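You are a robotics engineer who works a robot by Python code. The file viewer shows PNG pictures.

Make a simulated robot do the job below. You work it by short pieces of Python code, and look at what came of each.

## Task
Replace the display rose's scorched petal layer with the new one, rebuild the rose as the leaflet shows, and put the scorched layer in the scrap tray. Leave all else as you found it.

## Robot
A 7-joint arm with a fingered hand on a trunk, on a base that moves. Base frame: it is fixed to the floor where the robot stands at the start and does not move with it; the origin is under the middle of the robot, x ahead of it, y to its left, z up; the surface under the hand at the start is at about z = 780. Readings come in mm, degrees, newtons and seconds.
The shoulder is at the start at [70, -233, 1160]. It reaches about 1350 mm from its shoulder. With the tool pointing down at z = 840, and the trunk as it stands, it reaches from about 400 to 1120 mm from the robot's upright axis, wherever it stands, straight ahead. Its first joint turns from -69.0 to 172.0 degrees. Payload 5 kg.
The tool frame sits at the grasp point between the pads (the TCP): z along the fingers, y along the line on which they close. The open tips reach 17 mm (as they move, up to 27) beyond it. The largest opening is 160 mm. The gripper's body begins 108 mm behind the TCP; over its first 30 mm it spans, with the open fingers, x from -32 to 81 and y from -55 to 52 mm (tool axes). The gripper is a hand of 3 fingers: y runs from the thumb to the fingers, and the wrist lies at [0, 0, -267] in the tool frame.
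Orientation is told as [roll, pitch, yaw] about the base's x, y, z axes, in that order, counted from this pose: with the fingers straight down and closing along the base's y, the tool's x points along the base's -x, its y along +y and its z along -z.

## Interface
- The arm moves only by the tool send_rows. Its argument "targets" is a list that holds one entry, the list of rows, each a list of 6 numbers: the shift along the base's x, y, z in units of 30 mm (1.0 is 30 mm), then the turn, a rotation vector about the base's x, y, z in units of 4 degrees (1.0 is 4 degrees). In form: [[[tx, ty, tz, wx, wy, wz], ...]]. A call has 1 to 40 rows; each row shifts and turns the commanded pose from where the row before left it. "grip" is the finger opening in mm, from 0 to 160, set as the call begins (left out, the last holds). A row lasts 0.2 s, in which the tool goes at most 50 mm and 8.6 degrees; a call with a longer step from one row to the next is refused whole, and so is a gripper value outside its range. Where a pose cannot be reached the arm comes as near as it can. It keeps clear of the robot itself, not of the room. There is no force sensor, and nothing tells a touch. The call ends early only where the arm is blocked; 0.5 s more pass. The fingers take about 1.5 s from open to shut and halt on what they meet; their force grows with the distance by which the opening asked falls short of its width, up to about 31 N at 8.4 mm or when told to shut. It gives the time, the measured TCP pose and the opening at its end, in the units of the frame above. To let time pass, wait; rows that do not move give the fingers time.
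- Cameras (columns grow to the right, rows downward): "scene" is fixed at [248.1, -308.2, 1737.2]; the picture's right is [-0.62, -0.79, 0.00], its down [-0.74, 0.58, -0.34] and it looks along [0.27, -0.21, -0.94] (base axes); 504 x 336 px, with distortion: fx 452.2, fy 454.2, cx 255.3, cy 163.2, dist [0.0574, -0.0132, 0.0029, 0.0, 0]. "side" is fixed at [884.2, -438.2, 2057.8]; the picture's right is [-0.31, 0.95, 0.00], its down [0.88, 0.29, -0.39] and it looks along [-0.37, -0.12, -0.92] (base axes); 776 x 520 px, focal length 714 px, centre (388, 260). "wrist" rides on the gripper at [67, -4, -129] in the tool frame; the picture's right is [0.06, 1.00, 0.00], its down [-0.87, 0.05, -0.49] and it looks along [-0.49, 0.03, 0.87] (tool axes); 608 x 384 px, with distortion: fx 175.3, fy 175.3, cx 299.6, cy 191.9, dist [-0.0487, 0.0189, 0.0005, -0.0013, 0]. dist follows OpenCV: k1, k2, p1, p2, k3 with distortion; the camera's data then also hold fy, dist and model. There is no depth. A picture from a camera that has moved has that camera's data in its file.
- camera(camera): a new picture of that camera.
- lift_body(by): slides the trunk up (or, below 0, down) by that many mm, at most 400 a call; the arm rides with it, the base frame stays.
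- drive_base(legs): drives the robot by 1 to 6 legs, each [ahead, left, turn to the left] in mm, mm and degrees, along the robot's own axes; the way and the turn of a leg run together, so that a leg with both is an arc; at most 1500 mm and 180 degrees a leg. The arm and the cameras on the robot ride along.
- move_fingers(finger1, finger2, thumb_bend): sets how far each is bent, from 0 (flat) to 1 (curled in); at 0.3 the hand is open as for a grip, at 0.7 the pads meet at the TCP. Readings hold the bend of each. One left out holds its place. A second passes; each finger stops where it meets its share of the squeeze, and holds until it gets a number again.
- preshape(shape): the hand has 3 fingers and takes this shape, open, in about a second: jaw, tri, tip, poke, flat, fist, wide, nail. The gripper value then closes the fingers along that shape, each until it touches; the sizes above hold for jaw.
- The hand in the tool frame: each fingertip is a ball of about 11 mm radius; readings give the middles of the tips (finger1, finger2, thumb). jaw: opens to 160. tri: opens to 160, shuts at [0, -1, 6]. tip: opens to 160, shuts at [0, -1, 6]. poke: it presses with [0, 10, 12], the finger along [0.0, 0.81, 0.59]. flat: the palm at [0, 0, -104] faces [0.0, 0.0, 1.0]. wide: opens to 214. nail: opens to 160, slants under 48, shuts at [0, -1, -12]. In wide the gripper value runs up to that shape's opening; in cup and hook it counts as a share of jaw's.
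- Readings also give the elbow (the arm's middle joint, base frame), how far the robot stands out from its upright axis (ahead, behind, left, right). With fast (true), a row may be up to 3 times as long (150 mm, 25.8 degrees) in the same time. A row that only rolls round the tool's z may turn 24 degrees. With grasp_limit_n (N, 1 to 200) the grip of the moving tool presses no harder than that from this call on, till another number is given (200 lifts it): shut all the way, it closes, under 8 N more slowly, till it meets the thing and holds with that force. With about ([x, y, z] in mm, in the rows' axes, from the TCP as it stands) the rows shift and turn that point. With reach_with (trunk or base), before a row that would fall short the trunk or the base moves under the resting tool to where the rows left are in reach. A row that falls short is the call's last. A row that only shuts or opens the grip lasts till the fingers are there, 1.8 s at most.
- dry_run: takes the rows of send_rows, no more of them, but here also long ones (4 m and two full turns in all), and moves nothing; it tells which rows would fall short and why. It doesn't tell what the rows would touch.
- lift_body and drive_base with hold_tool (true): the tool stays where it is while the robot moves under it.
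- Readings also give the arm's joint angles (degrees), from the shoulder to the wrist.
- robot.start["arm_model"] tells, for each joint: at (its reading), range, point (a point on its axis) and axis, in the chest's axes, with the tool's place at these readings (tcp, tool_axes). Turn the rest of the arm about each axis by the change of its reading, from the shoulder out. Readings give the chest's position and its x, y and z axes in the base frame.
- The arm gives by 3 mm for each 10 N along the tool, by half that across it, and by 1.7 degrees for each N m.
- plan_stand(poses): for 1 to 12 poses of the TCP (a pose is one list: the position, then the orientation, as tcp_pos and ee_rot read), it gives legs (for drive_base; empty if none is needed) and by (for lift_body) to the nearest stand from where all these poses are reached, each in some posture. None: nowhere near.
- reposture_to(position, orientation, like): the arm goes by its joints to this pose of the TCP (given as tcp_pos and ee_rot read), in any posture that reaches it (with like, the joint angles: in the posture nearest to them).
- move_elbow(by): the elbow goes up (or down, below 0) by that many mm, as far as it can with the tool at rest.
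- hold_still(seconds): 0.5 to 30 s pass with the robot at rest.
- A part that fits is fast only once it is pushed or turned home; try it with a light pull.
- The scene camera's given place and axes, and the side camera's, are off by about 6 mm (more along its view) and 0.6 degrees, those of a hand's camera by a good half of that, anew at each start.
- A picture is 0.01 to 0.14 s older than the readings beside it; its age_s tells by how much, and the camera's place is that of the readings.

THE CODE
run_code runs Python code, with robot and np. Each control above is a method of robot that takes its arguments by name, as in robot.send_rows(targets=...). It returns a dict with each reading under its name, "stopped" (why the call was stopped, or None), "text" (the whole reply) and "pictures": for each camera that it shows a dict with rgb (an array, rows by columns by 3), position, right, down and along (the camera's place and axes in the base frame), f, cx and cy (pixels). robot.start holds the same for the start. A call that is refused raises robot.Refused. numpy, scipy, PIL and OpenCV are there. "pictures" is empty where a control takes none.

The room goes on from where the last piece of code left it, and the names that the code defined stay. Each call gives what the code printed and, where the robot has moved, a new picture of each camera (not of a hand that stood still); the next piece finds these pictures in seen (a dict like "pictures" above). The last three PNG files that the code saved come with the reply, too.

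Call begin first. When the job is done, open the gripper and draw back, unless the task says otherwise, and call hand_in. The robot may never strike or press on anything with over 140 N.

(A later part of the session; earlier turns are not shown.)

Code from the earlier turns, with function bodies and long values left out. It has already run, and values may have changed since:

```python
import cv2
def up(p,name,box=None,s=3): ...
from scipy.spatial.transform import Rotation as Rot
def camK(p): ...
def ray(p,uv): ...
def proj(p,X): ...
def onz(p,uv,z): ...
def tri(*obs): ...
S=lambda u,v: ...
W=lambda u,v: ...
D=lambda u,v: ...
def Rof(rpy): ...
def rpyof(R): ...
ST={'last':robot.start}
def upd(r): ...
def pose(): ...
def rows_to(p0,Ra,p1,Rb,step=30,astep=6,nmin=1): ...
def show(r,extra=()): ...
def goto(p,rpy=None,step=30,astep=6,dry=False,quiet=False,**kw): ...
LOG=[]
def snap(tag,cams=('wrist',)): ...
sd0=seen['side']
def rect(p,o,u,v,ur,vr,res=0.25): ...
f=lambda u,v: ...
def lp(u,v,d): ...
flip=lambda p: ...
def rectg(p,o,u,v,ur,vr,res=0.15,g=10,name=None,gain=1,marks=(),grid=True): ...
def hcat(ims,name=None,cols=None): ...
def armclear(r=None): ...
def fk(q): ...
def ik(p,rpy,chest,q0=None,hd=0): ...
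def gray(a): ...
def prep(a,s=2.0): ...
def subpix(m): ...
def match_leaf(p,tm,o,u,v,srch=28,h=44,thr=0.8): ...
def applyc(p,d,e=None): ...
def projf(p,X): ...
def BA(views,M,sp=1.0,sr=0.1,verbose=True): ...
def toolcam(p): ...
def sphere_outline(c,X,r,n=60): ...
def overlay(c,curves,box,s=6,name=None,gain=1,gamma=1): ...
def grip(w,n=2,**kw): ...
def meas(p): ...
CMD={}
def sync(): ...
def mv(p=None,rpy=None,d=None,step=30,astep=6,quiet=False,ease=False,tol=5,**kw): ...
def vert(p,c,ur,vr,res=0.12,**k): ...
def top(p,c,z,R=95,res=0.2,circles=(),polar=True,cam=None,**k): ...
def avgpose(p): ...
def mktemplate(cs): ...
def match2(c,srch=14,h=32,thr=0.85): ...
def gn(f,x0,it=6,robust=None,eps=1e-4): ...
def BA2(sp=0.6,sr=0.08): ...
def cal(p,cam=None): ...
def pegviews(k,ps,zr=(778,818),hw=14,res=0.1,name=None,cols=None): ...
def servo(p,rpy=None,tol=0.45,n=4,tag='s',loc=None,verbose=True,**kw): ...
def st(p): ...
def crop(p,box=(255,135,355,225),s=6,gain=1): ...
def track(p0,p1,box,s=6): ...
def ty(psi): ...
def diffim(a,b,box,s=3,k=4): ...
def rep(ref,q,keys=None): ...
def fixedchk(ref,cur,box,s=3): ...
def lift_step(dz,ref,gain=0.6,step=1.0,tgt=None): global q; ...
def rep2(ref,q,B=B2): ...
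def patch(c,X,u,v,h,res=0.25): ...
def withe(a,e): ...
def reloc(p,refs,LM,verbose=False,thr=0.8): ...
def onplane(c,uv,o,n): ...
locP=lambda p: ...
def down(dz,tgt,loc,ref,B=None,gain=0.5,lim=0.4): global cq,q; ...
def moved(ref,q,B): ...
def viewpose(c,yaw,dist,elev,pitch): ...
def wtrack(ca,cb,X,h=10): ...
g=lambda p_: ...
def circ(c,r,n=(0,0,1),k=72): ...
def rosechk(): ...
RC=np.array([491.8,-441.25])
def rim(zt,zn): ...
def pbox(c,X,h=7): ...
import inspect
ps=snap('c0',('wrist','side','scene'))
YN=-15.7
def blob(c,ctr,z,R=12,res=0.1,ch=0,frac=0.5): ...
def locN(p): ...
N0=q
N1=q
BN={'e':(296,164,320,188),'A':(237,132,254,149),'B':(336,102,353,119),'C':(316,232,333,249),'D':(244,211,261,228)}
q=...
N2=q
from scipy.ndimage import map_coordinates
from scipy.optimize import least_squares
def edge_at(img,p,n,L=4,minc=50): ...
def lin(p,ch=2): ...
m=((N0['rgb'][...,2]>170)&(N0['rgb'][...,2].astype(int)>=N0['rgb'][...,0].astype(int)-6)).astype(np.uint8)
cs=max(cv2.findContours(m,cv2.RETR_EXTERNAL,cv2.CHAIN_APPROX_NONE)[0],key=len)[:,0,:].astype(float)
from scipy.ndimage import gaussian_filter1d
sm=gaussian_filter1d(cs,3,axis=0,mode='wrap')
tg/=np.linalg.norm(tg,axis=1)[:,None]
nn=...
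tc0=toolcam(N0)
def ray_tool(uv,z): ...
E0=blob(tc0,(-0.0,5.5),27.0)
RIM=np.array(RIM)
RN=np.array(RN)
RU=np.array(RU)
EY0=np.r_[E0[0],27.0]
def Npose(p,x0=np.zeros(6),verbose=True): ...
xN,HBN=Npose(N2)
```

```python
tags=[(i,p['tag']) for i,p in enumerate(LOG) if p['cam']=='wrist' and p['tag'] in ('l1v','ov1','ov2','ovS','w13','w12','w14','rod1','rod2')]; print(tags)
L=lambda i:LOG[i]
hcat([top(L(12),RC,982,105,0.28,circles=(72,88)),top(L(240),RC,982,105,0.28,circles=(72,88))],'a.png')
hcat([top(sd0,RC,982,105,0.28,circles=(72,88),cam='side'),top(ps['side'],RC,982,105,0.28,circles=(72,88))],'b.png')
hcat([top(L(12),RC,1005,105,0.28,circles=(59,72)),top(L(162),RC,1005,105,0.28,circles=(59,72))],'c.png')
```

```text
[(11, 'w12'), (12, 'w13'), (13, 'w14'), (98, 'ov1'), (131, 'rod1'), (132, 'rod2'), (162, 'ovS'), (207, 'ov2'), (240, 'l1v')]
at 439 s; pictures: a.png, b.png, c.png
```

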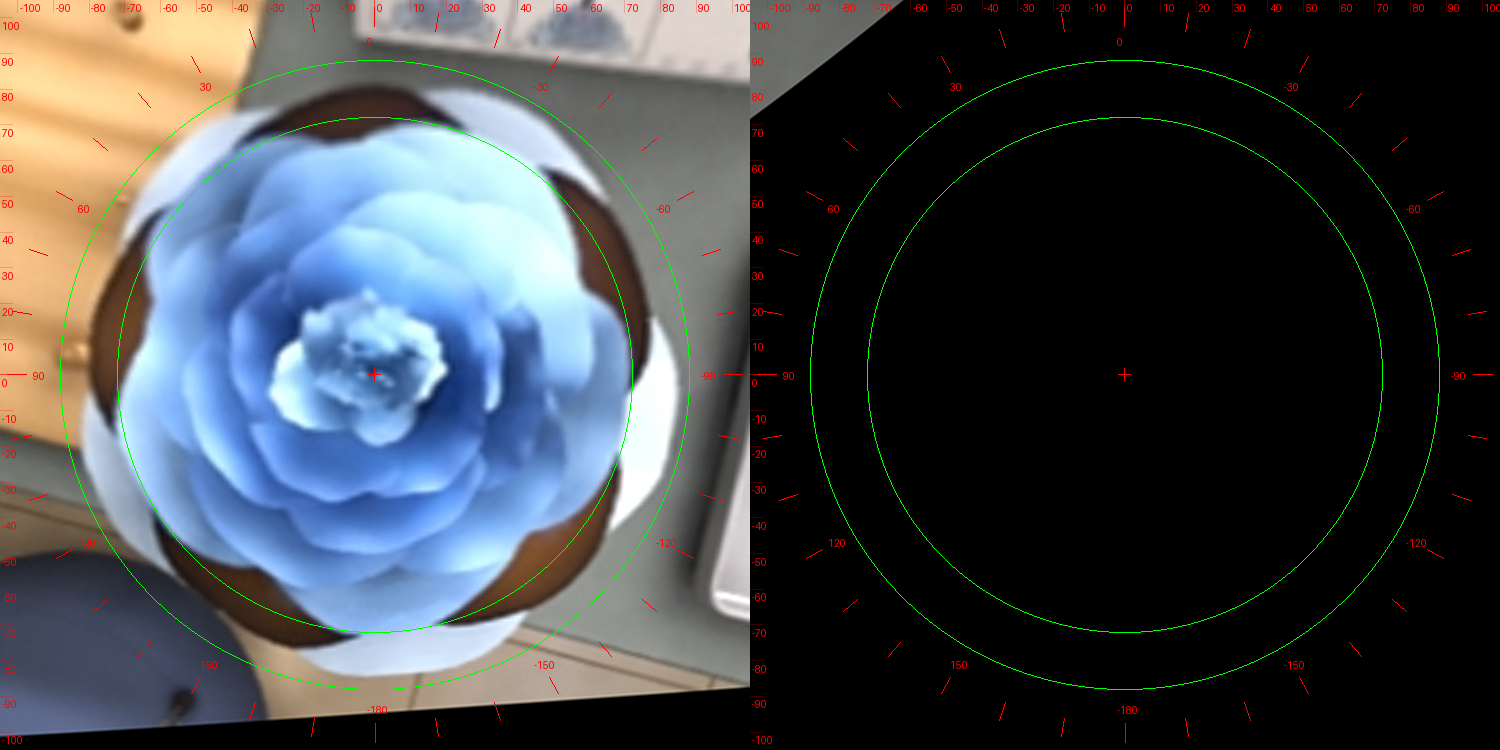

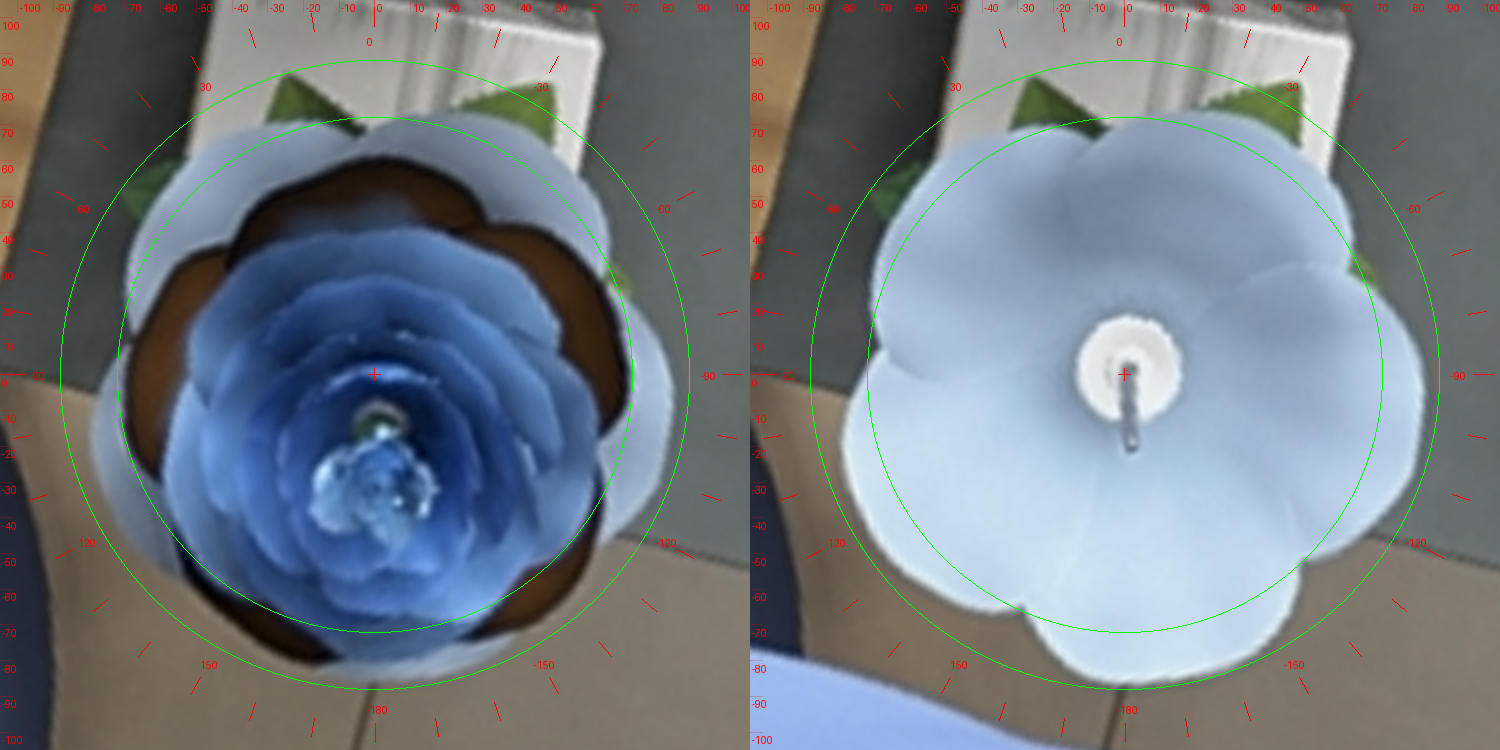

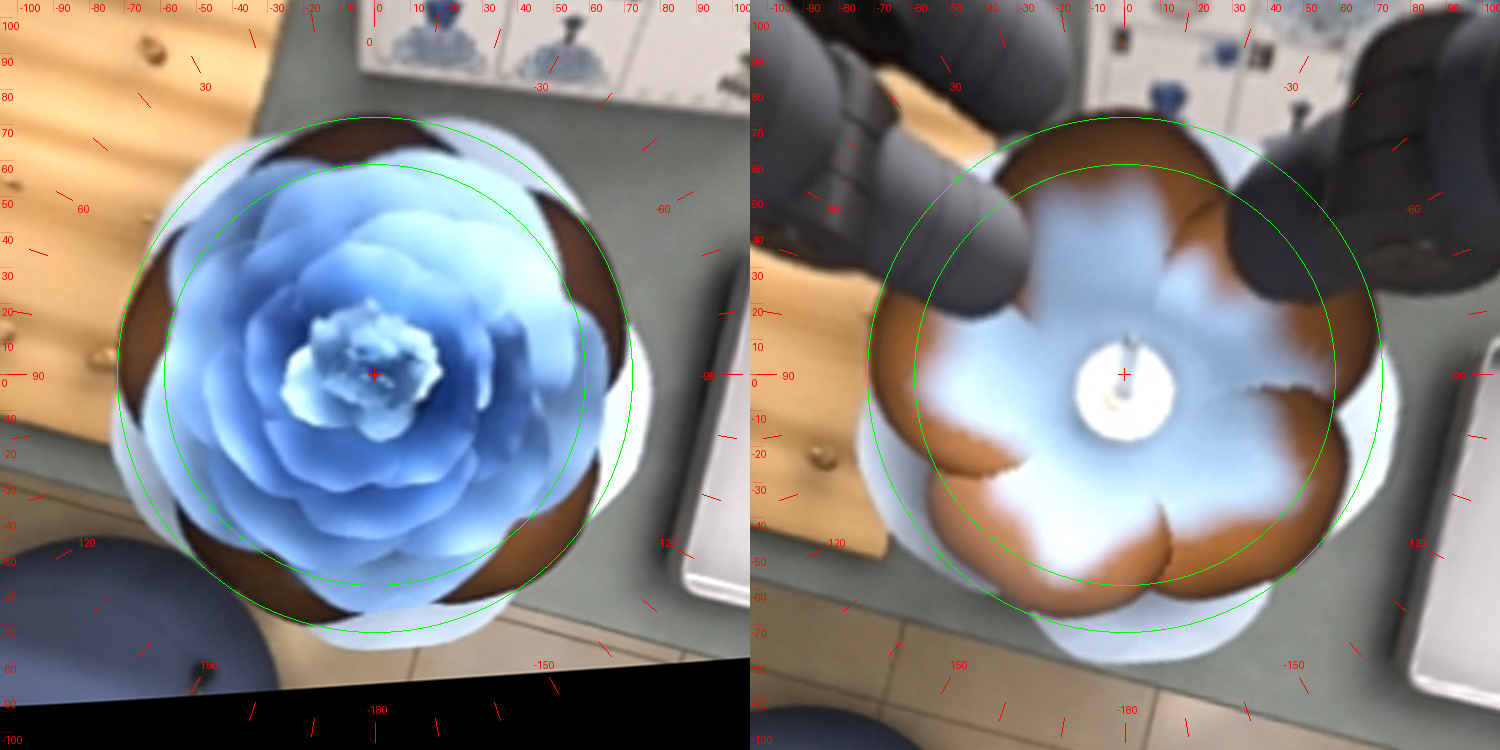

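```python
mv(d=[-3,20,30],step=8,ease=True,quiet=True)
mv([790,-290,980],step=20,ease=True,quiet=True)
mv([700,-300,1090],[0,0,10],step=22,ease=True); q=snap('nt'); Npose(q,xN)
mv([590,-370,1090],[0,0,26],step=22,ease=True); r1=snap('rodA'); st(r1); Npose(r1,xN); print(armclear())
up(r1,'a.png',(150,0,470,280),4)
```

```text
t 445.8 cmd [ 700. -300. 1090.] err [-1.3  0.9 -2.5] [-0.13  0.18 -0.4 ] open 126.7 J [-36.1, 140.7, 47.6, 109.4, -74.1, 35.3, 50.1]
  N in hand [-0.4   0.65 -2.07  1.89 -0.69 -0.16] n 92 rms 0.59 hub bottom(tool) [ 0.13  6.03 30.43]
t 448.4 cmd [ 590. -370. 1090.] err [ 0.1  0.7 -1.2] [-0.4   0.36 -0.1 ] open 126.7 J [-21.4, 133.3, 35.9, 122.6, -72.1, 36.1, 34.2]
[ 590.2  -368.43 1088.95] [-0.24  0.45 25.79] nm 58 open 126.7 [[14.8, 74.4, 5.9], [-14.6, 73.7, 6.5], [-0.4, -73.0, 5.1]] [0.38, 0.38, 0.39]
  N in hand [-0.41  0.65 -2.15  1.77 -0.73 -0.25] n 83 rms 0.66 hub bottom(tool) [ 0.11  6.05 30.34]
289
at 448 s; pictures: scene, wrist, side, a.png
```

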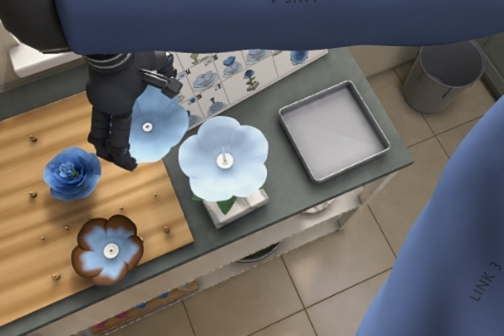

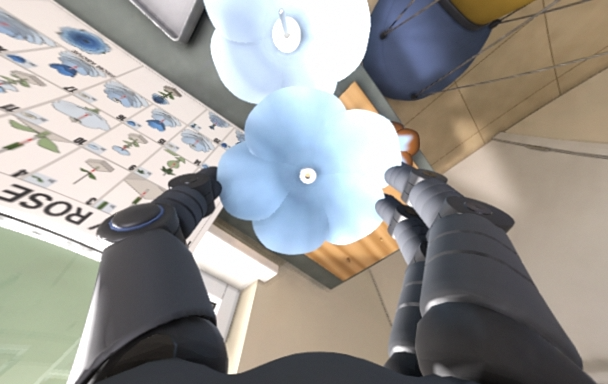

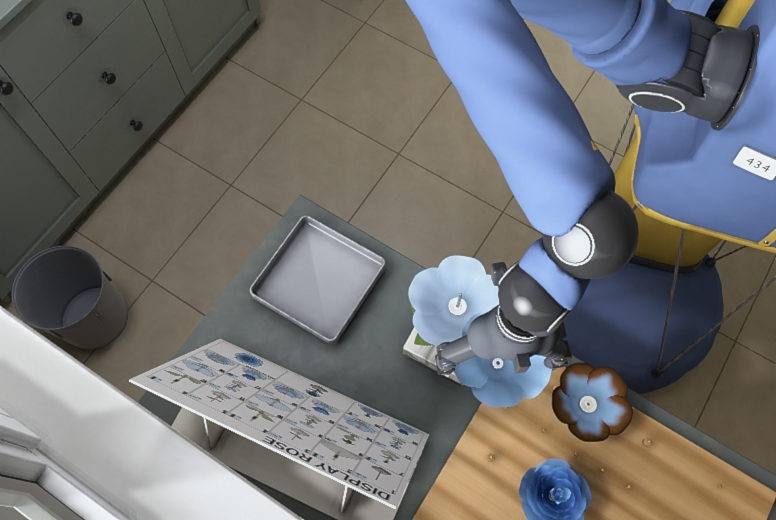

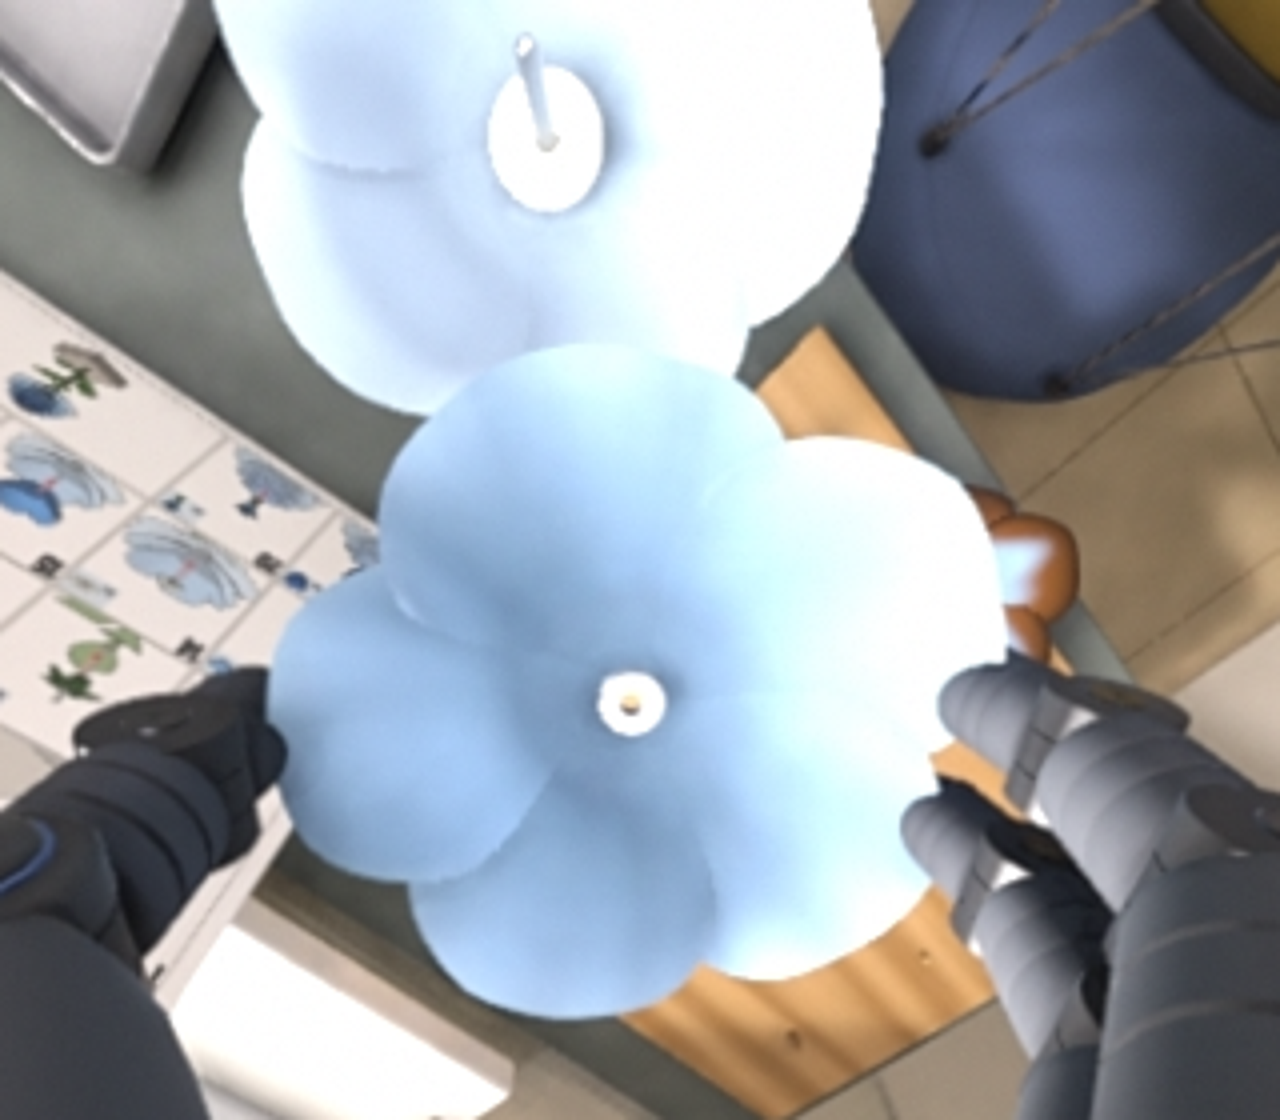

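```python
YR=26.2
RtN=Rof([0,0,YR])@Rot.from_rotvec(np.radians([1.9,-0.72,0])).as_matrix().T; print(rpyof(RtN))
mv([566,-408,1075],RtN,step=15,ease=True); r2=snap('rodB'); st(r2)
mv([520,-360,1075],step=15,ease=True); r3=snap('rodC'); st(r3)
def rodview(p,c=None):
    c=RC if c is None else c
    im,u=vert(p,c,(-18,18),(965,1045),0.1,marks=[(0,1031.8,2.2),(0,976.5,2.2)]); print('u',u.round(2)); return im
hcat([rodview(p) for p in (r1,r2,r3)],'a.png')
hcat([top(p,RC,1033,12,0.05,circles=(2.2,),polar=False) for p in (r1,r2,r3)]+[top(p,RC,975,20,0.0834,circles=(2.2,15),polar=False) for p in (r1,r2,r3)],'b.png',cols=3)
```

```text
[ 1.9   0.72 26.21]
t 450.4 cmd [ 566. -408. 1075.] err [-1.1  2.1 -1.4] [-0.3  -0.06  0.19] open 126.7 J [-16.4, 130.6, 28.2, 124.0, -70.7, 36.4, 29.9]
[ 565.4  -407.11 1073.59] [ 1.67  0.77 26.32] nm 49 open 126.7 [[14.8, 74.4, 5.9], [-14.6, 73.7, 6.5], [-0.4, -73.0, 5.1]] [0.38, 0.38, 0.39]
t 452.5 cmd [ 520. -360. 1075.] err [ 0.2  0.8 -1.4] [-0.39 -0.11  0.19] open 126.7 J [-14.7, 130.8, 31.9, 131.5, -68.7, 37.4, 39.2]
[ 519.35 -359.2  1074.37] [ 1.55  0.81 26.3 ] nm 48 open 126.7 [[14.8, 74.4, 5.9], [-14.6, 73.7, 6.5], [-0.4, -73.0, 5.1]] [0.38, 0.38, 0.39]
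u [-0.68  0.74  0.  ]
u [0.11 0.99 0.  ]
u [-0.88 -0.47  0.  ]
at 453 s; pictures: scene, wrist, side, a.png, b.png
```

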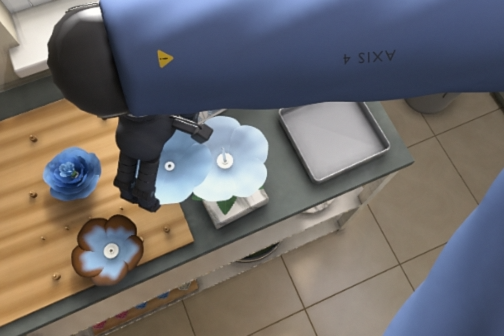

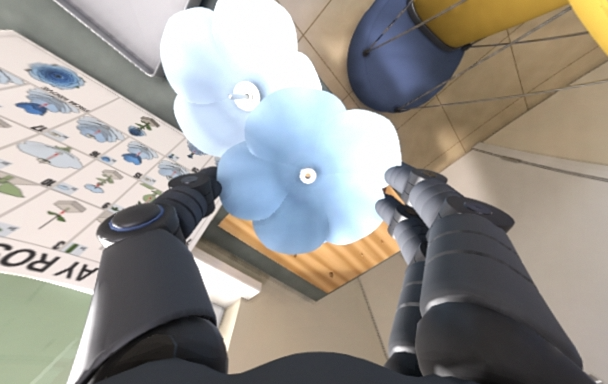

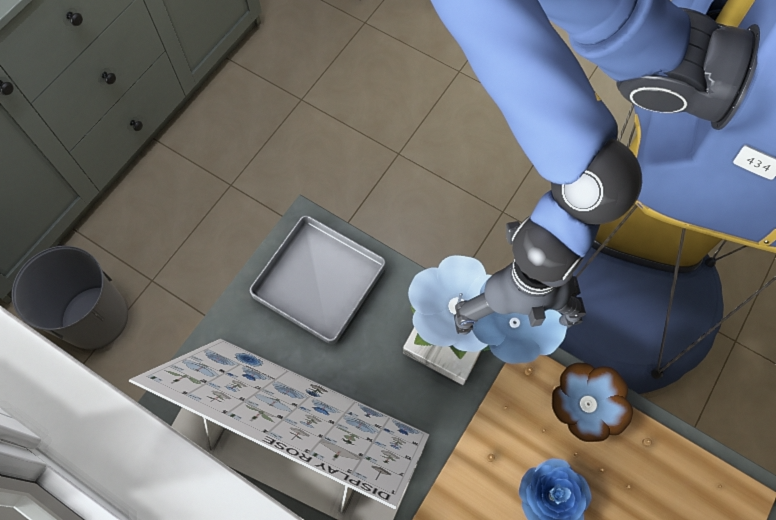

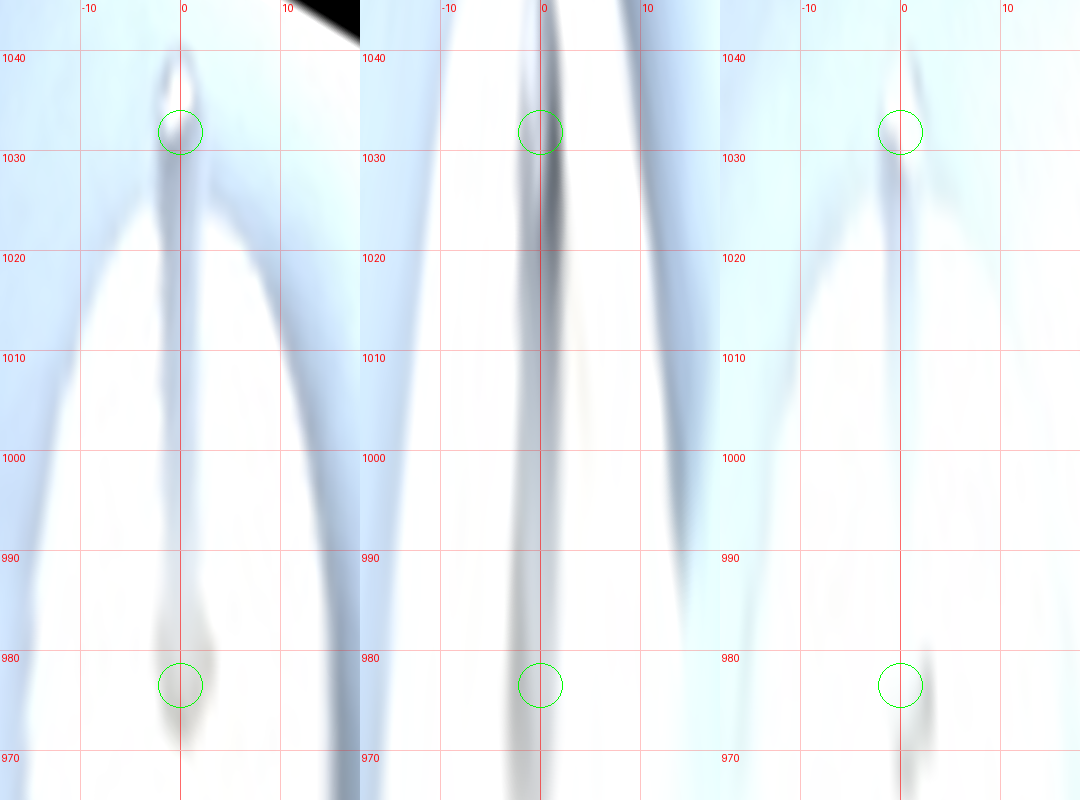

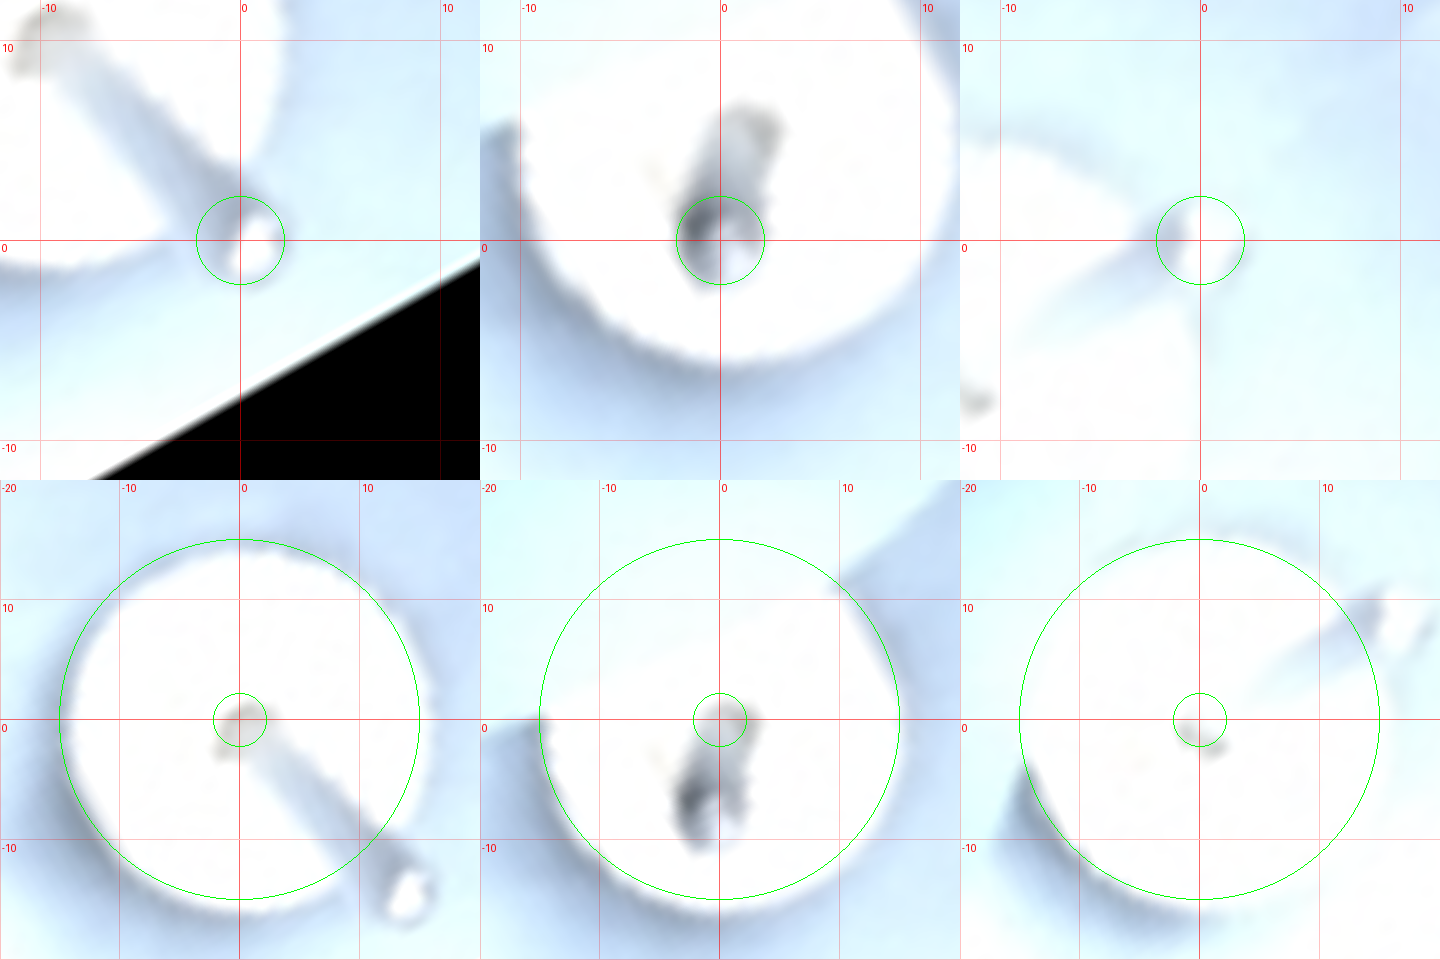

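```python
HBN=np.array([0.12,6.02,30.4])
def hub(c,H): return c['T']+c['Rt']@H
TN=np.r_[RC,1038]-RtN@HBN; print(TN)
mv([TN[0],TN[1]-1,1078],Rot.from_rotvec(np.radians([0.3,0.05,-0.1])).as_matrix()@RtN,step=15,ease=True,quiet=True)
q=snap('h'); cq=cal(q); st(q); print('hub',hub(cq,HBN))
def hubmove(z,H,gain=1.0,lim=3,tgt=None,loc=cal,step=1.5,tag='h'):
    """move so the hub goes to (tgt,z); returns new picture"""
    global q,cq
    tgt=RC if tgt is None else tgt
    h=hub(cq,H); e=np.clip((tgt-h[:2])*gain,-lim,lim)
    mv(d=[e[0],e[1],z-h[2]],step=step,quiet=True,tol=9); q=snap(tag); cq=loc(q); h=hub(cq,H)
    print('hub err',(h[:2]-tgt).round(2),'z',h[2].round(2),'rpy',rpyof(cq['Rt']),'nm',cq['nm'],'cmd-meas',(CMD['p']-cq['T']).round(1),ST['last']['opening'])
hubmove(1040,HBN); hubmove(1037.5,HBN,0.8); Npose(q,xN)
Nref=q
crop(q,(283,152,333,202),14).save('a.png')
```

```text
[ 495.35 -447.33 1068.18]
[ 495.3  -447.28 1077.08] [ 1.92  0.74 25.9 ] nm 41 open 126.5 [[14.8, 74.4, 5.9], [-14.6, 73.7, 6.5], [-0.4, -73.0, 5.1]] [0.38, 0.38, 0.39]
hub [ 491.77 -441.17 1046.9 ]
hub err [-0.74 -0.68] z 1039.24 rpy [ 1.88  0.73 25.94] nm 43 cmd-meas [ 0.8 -0.4  1.7] 126.5
hub err [0.73 0.42] z 1038.01 rpy [ 1.87  0.78 25.88] nm 45 cmd-meas [-0.1 -1.   1.2] 126.5
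  N in hand [-0.42  0.51 -2.39  1.87 -0.59 -0.42] n 71 rms 0.81 hub bottom(tool) [ 0.11  5.9  30.11]
at 458 s; pictures: scene, wrist, side, a.png
```

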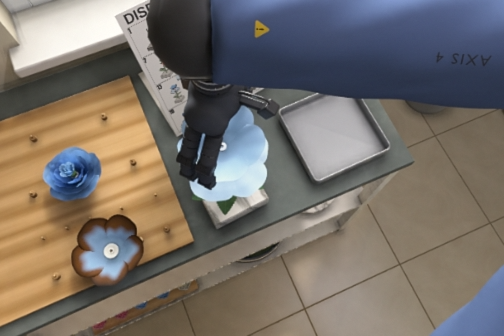

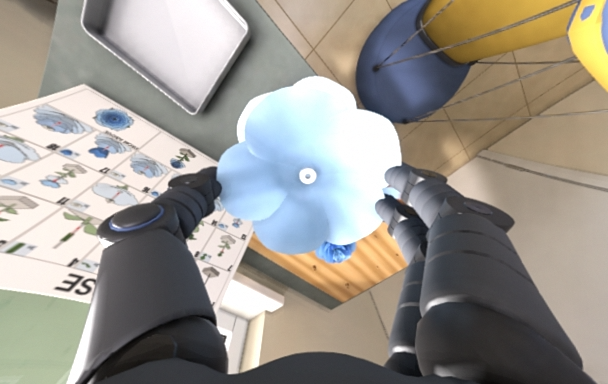

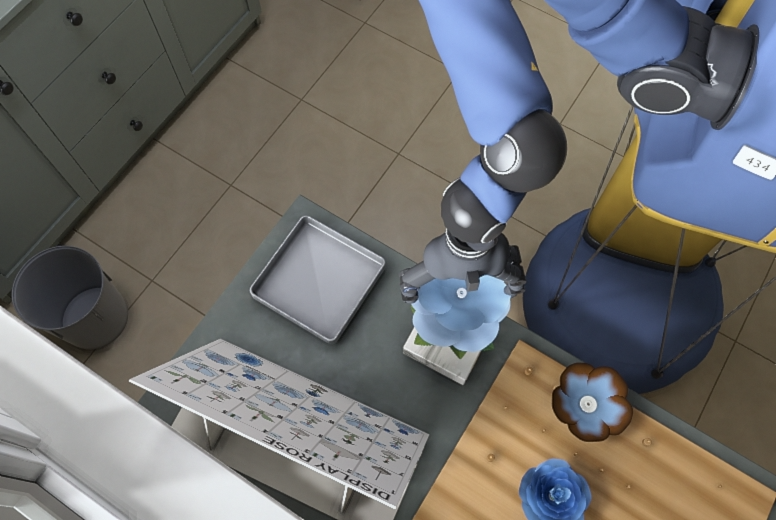

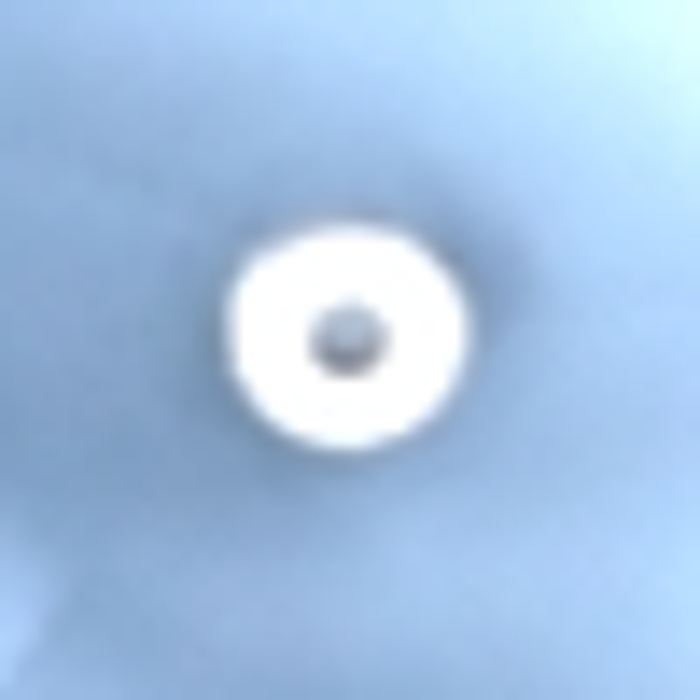

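```python
def eyeshift(p,ref=None):
    b=blob(tc0 if False else toolcam(p),(0.2,6.2),24.9)[0]; return b
E_ref=eyeshift(Nref); print(E_ref)
ims=[]
for z in (1036.3,1035,1033.7,1032.4):
    hubmove(z,HBN,0.4,0.4,step=1.0); d=eyeshift(q)-E_ref; print('    eyelet shift',d.round(2)); ims.append(crop(q,(293,162,323,192),12))
    if np.linalg.norm(d)>0.7: break
hcat(ims,'a.png')
```

```text
[0.21 5.78]
hub err [-0.27  0.44] z 1036.44 rpy [ 1.89  0.76 25.91] nm 44 cmd-meas [ 0.6 -1.1  1. ] 126.5
    eyelet shift [-0.02 -0.  ]
hub err [ 0.79 -0.48] z 1034.9 rpy [ 1.94  0.87 25.85] nm 45 cmd-meas [-0.4 -0.4  1.1] 126.5
    eyelet shift [-0.    0.02]
hub err [-0.79 -0.51] z 1032.77 rpy [ 1.87  0.72 25.92] nm 44 cmd-meas [ 0.9 -0.2  2.1] 126.5
    eyelet shift [-0.    0.02]
hub err [-0.37  0.56] z 1032.09 rpy [ 1.85  0.74 25.88] nm 43 cmd-meas [ 0.8 -1.1  2.4] 126.5
    eyelet shift [-0.02  0.  ]
at 460 s; pictures: scene, wrist, side, a.png
```

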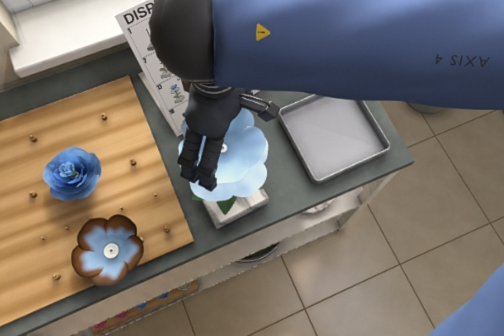

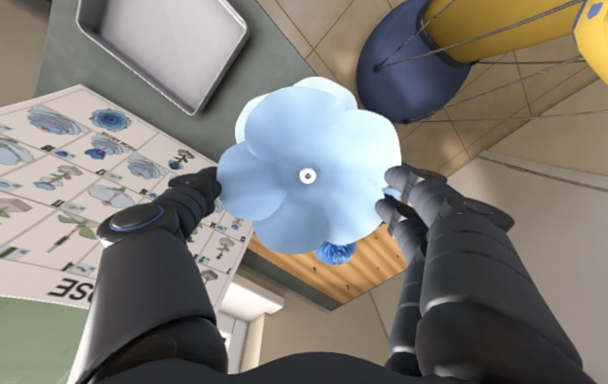

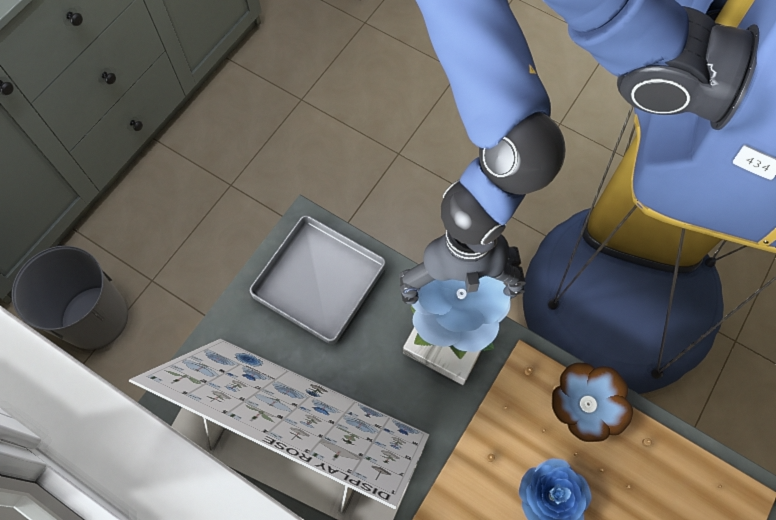

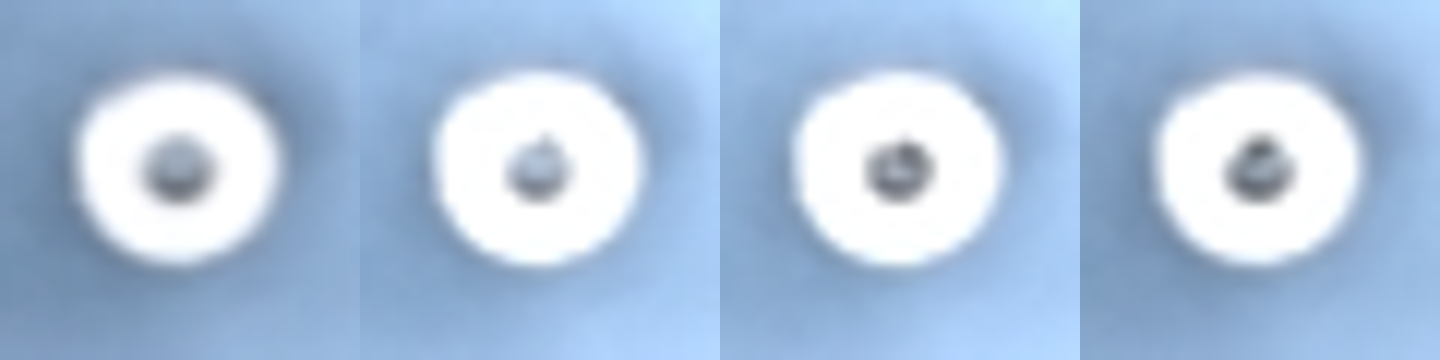

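```python
ims=[]
for z in (1030.5,1029,1027,1024):
    hubmove(z,HBN,0.3,0.3,step=1.0); d=eyeshift(q)-E_ref; print('    eyelet shift',d.round(2)); ims.append(crop(q,(293,162,323,192),12))
    if np.linalg.norm(d)>0.9: break
hcat(ims,'a.png'); q=rosechk(); cq=cal(q)
```

```text
hub err [-0.3  -0.11] z 1031.52 rpy [ 1.85  0.7  25.88] nm 42 cmd-meas [ 0.9 -0.5  1.3] 126.5
    eyelet shift [-0.02  0.01]
hub err [0.22 0.56] z 1028.64 rpy [ 1.82  0.75 25.87] nm 41 cmd-meas [ 0.4 -1.2  1.7] 126.4
    eyelet shift [ 0.51 -0.02]
hub err [-0.39 -0.02] z 1027.82 rpy [ 1.86  0.71 25.91] nm 40 cmd-meas [ 1.  -0.8  0.9] 126.4
    eyelet shift [0.12 0.05]
hub err [ 0.38 -0.18] z 1023.61 rpy [ 1.95  0.84 25.86] nm 34 cmd-meas [ 0.3 -0.6  1.3] 126.4
    eyelet shift [ 0.06 -0.1 ]
   base [0.32, 0.03, 0.99] [0.2, -0.04, 0.99] L1 [1.19, 0.48, 0.32] [0.41, -0.37, 0.78]
at 463 s; pictures: scene, wrist, side, a.png
```

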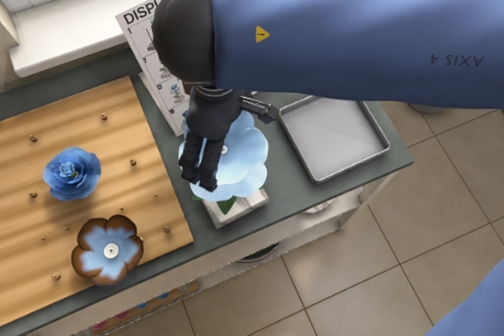

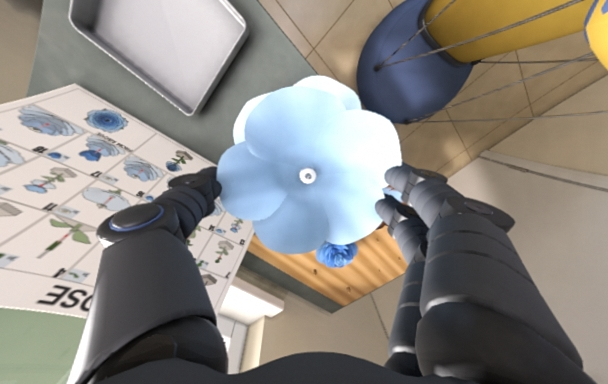

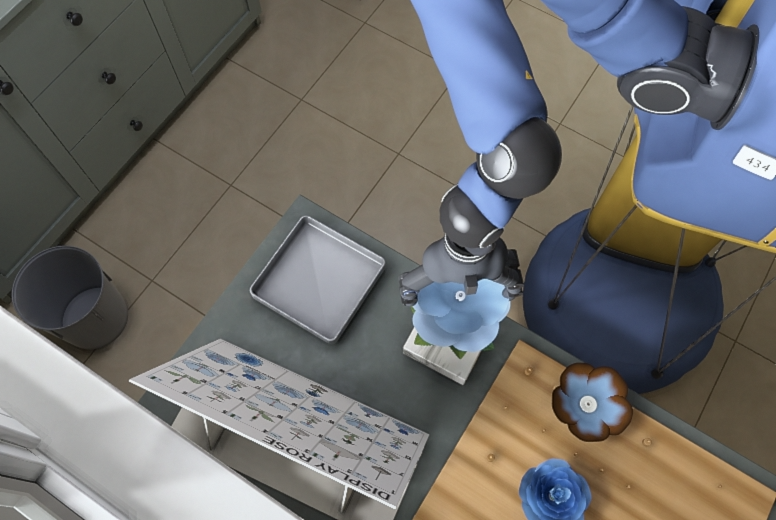

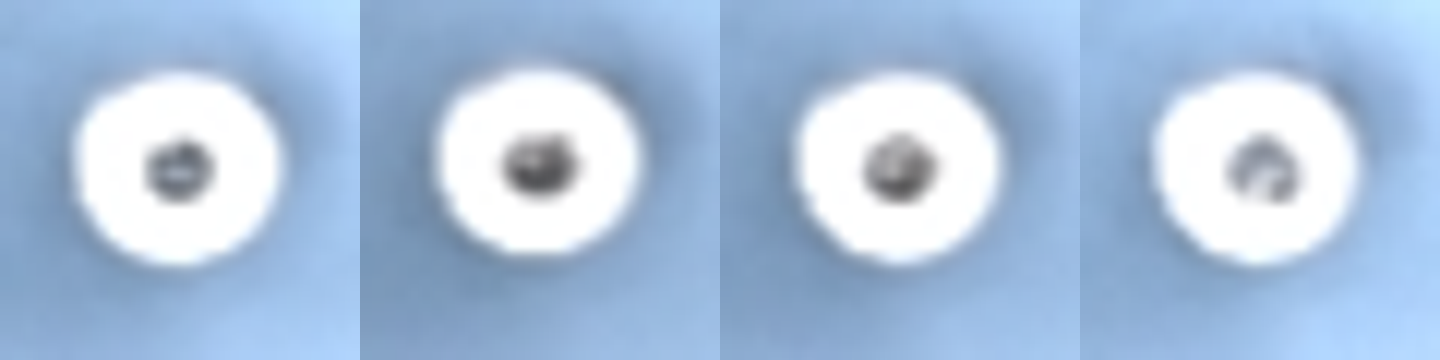

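```python
RT=RC+np.array([-0.45,-0.4])
for z in (1019,1013,1006,999,992,986):
    hubmove(z,HBN,0.35,0.4,tgt=RT,step=1.5); d=eyeshift(q)-E_ref; print('    eyelet shift',d.round(2))
    if np.linalg.norm(d)>1.3: break
q=rosechk(); cq=cal(q); Npose(q,xN)
up(q,'a.png',(190,60,430,270),4)
```

```text
hub err [0.82 0.55] z 1018.76 rpy [ 1.86  0.8  25.87] nm 32 cmd-meas [ 0.  -1.   1.5] 126.4
    eyelet shift [ 0.31 -0.11]
hub err [0.81 0.26] z 1012.93 rpy [ 1.87  0.81 25.87] nm 36 cmd-meas [-0.3 -0.9  1.6] 126.4
    eyelet shift [ 0.35 -0.15]
hub err [-1.19 -0.16] z 1006.19 rpy [ 1.89  0.68 25.93] nm 32 cmd-meas [ 1.5 -0.6  1.4] 126.2
    eyelet shift [-0.46 -0.07]
hub err [-0.54  0.4 ] z 998.53 rpy [ 1.85  0.69 25.92] nm 27 cmd-meas [ 1.3 -1.1  1.9] 126.2
    eyelet shift [-0.54 -0.04]
hub err [-0.4   0.46] z 992.6 rpy [ 1.91  0.77 25.94] nm 27 cmd-meas [ 1.3 -1.3  1.3] 126.2
    eyelet shift [-0.25 -0.11]
hub err [0.22 0.66] z 986.29 rpy [ 1.89  0.78 25.89] nm 26 cmd-meas [ 0.8 -1.6  1. ] 126.2
    eyelet shift [-0.03 -0.04]
   base [0.33, 0.01, 0.99] [0.17, -0.01, 0.99] L1 [0.27, 2.01, 0.44] [0.31, -0.05, 0.8]
  N in hand [-0.34  0.52 -2.65  1.97 -0.28 -0.47] n 63 rms 0.84 hub bottom(tool) [ 0.23  5.9  29.85]
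at 472 s; pictures: scene, wrist, side, a.png
```

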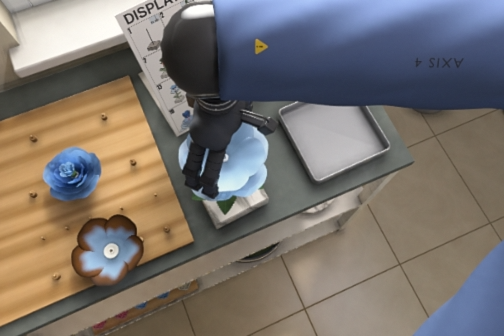

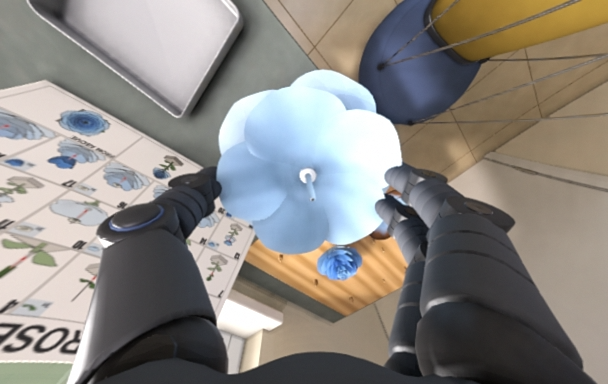

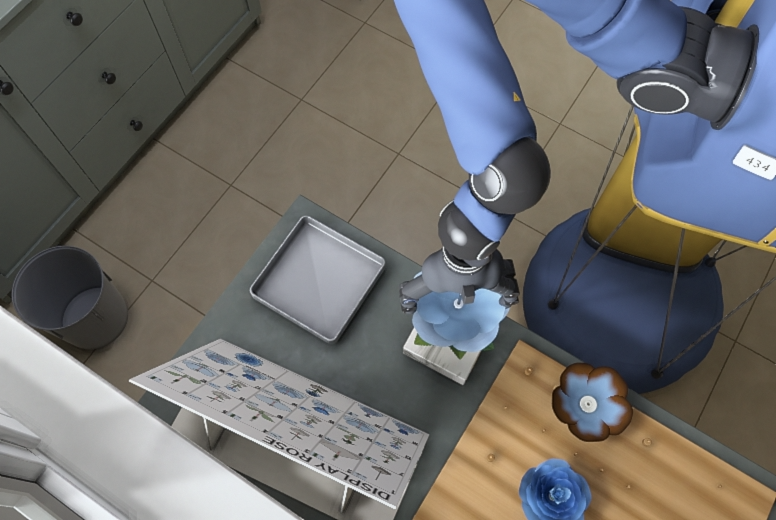

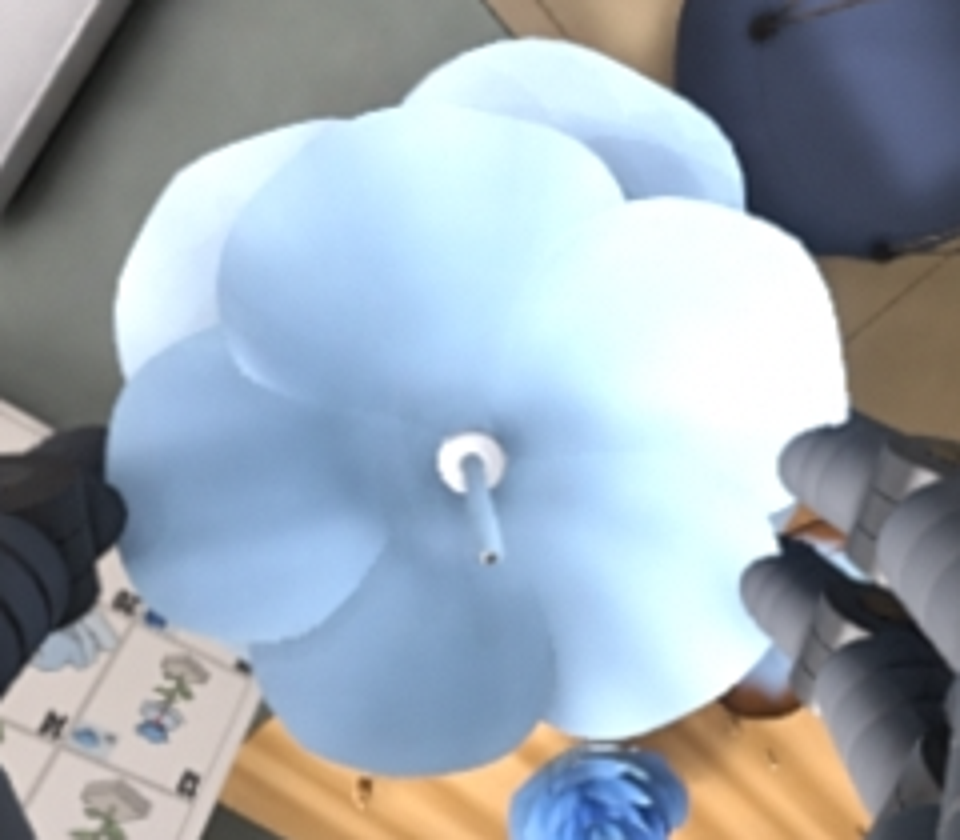

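```python
RT=RC+np.array([-0.35,-0.1])
BN2={'A':(237,132,254,149),'B':(336,102,353,119),'C':(316,232,333,249),'D':(244,211,261,228),'e':(296,164,320,180)}
N3=q
for z in (982,979.5,978,977):
    hubmove(z,HBN,0.3,0.3,tgt=RT,step=1.0); d=eyeshift(q)-E_ref; print('    eyelet shift',d.round(2)); rep2(N3,q,BN2)
    if np.linalg.norm(d)>1.3: break
up(q,'a.png',(190,60,430,270),4)
```

```text
hub err [ 0.19 -0.06] z 981.78 rpy [ 1.91  0.8  25.93] nm 25 cmd-meas [ 0.7 -1.3  1.2] 126.2
    eyelet shift [-0.    0.04]
{'A': [-0.17, -0.3, 0.99], 'B': [0.06, -0.06, 1.0], 'C': [0.29, 0.12, 0.96], 'D': [-0.63, 1.89, 0.84], 'e': [0.13, 0.07, 0.99]}
hub err [-0.86 -0.11] z 978.41 rpy [ 1.86  0.67 25.91] nm 23 cmd-meas [ 1.7 -1.3  2.3] 126.2
    eyelet shift [-0.29 -0.13]
{'A': [-0.21, -0.38, 0.99], 'B': [-0.1, -0.05, 0.99], 'C': [0.19, 0.56, 0.95], 'D': None, 'e': [-0.01, 0.18, 0.98]}
hub err [0.38 0.59] z 978.8 rpy [ 1.82  0.8  25.83] nm 19 cmd-meas [ 0.7 -2.   1.5] 126.2
    eyelet shift [ 0.   -0.04]
{'A': [-0.33, -0.56, 0.98], 'B': [0.02, -0.14, 1.0], 'C': [0.07, 0.45, 0.95], 'D': None, 'e': [0.12, 0.01, 0.99]}
hub err [-0.15  0.04] z 977.4 rpy [ 1.9   0.76 25.88] nm 20 cmd-meas [ 1.1 -1.6  1.1] 126.2
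    eyelet shift [-0.34 -0.02]
{'A': [-0.4, -0.56, 0.98], 'B': [-0.07, 0.03, 1.0], 'C': [0.22, 0.68, 0.94], 'D': None, 'e': [0.03, 0.23, 0.99]}
at 475 s; pictures: scene, wrist, side, a.png
```

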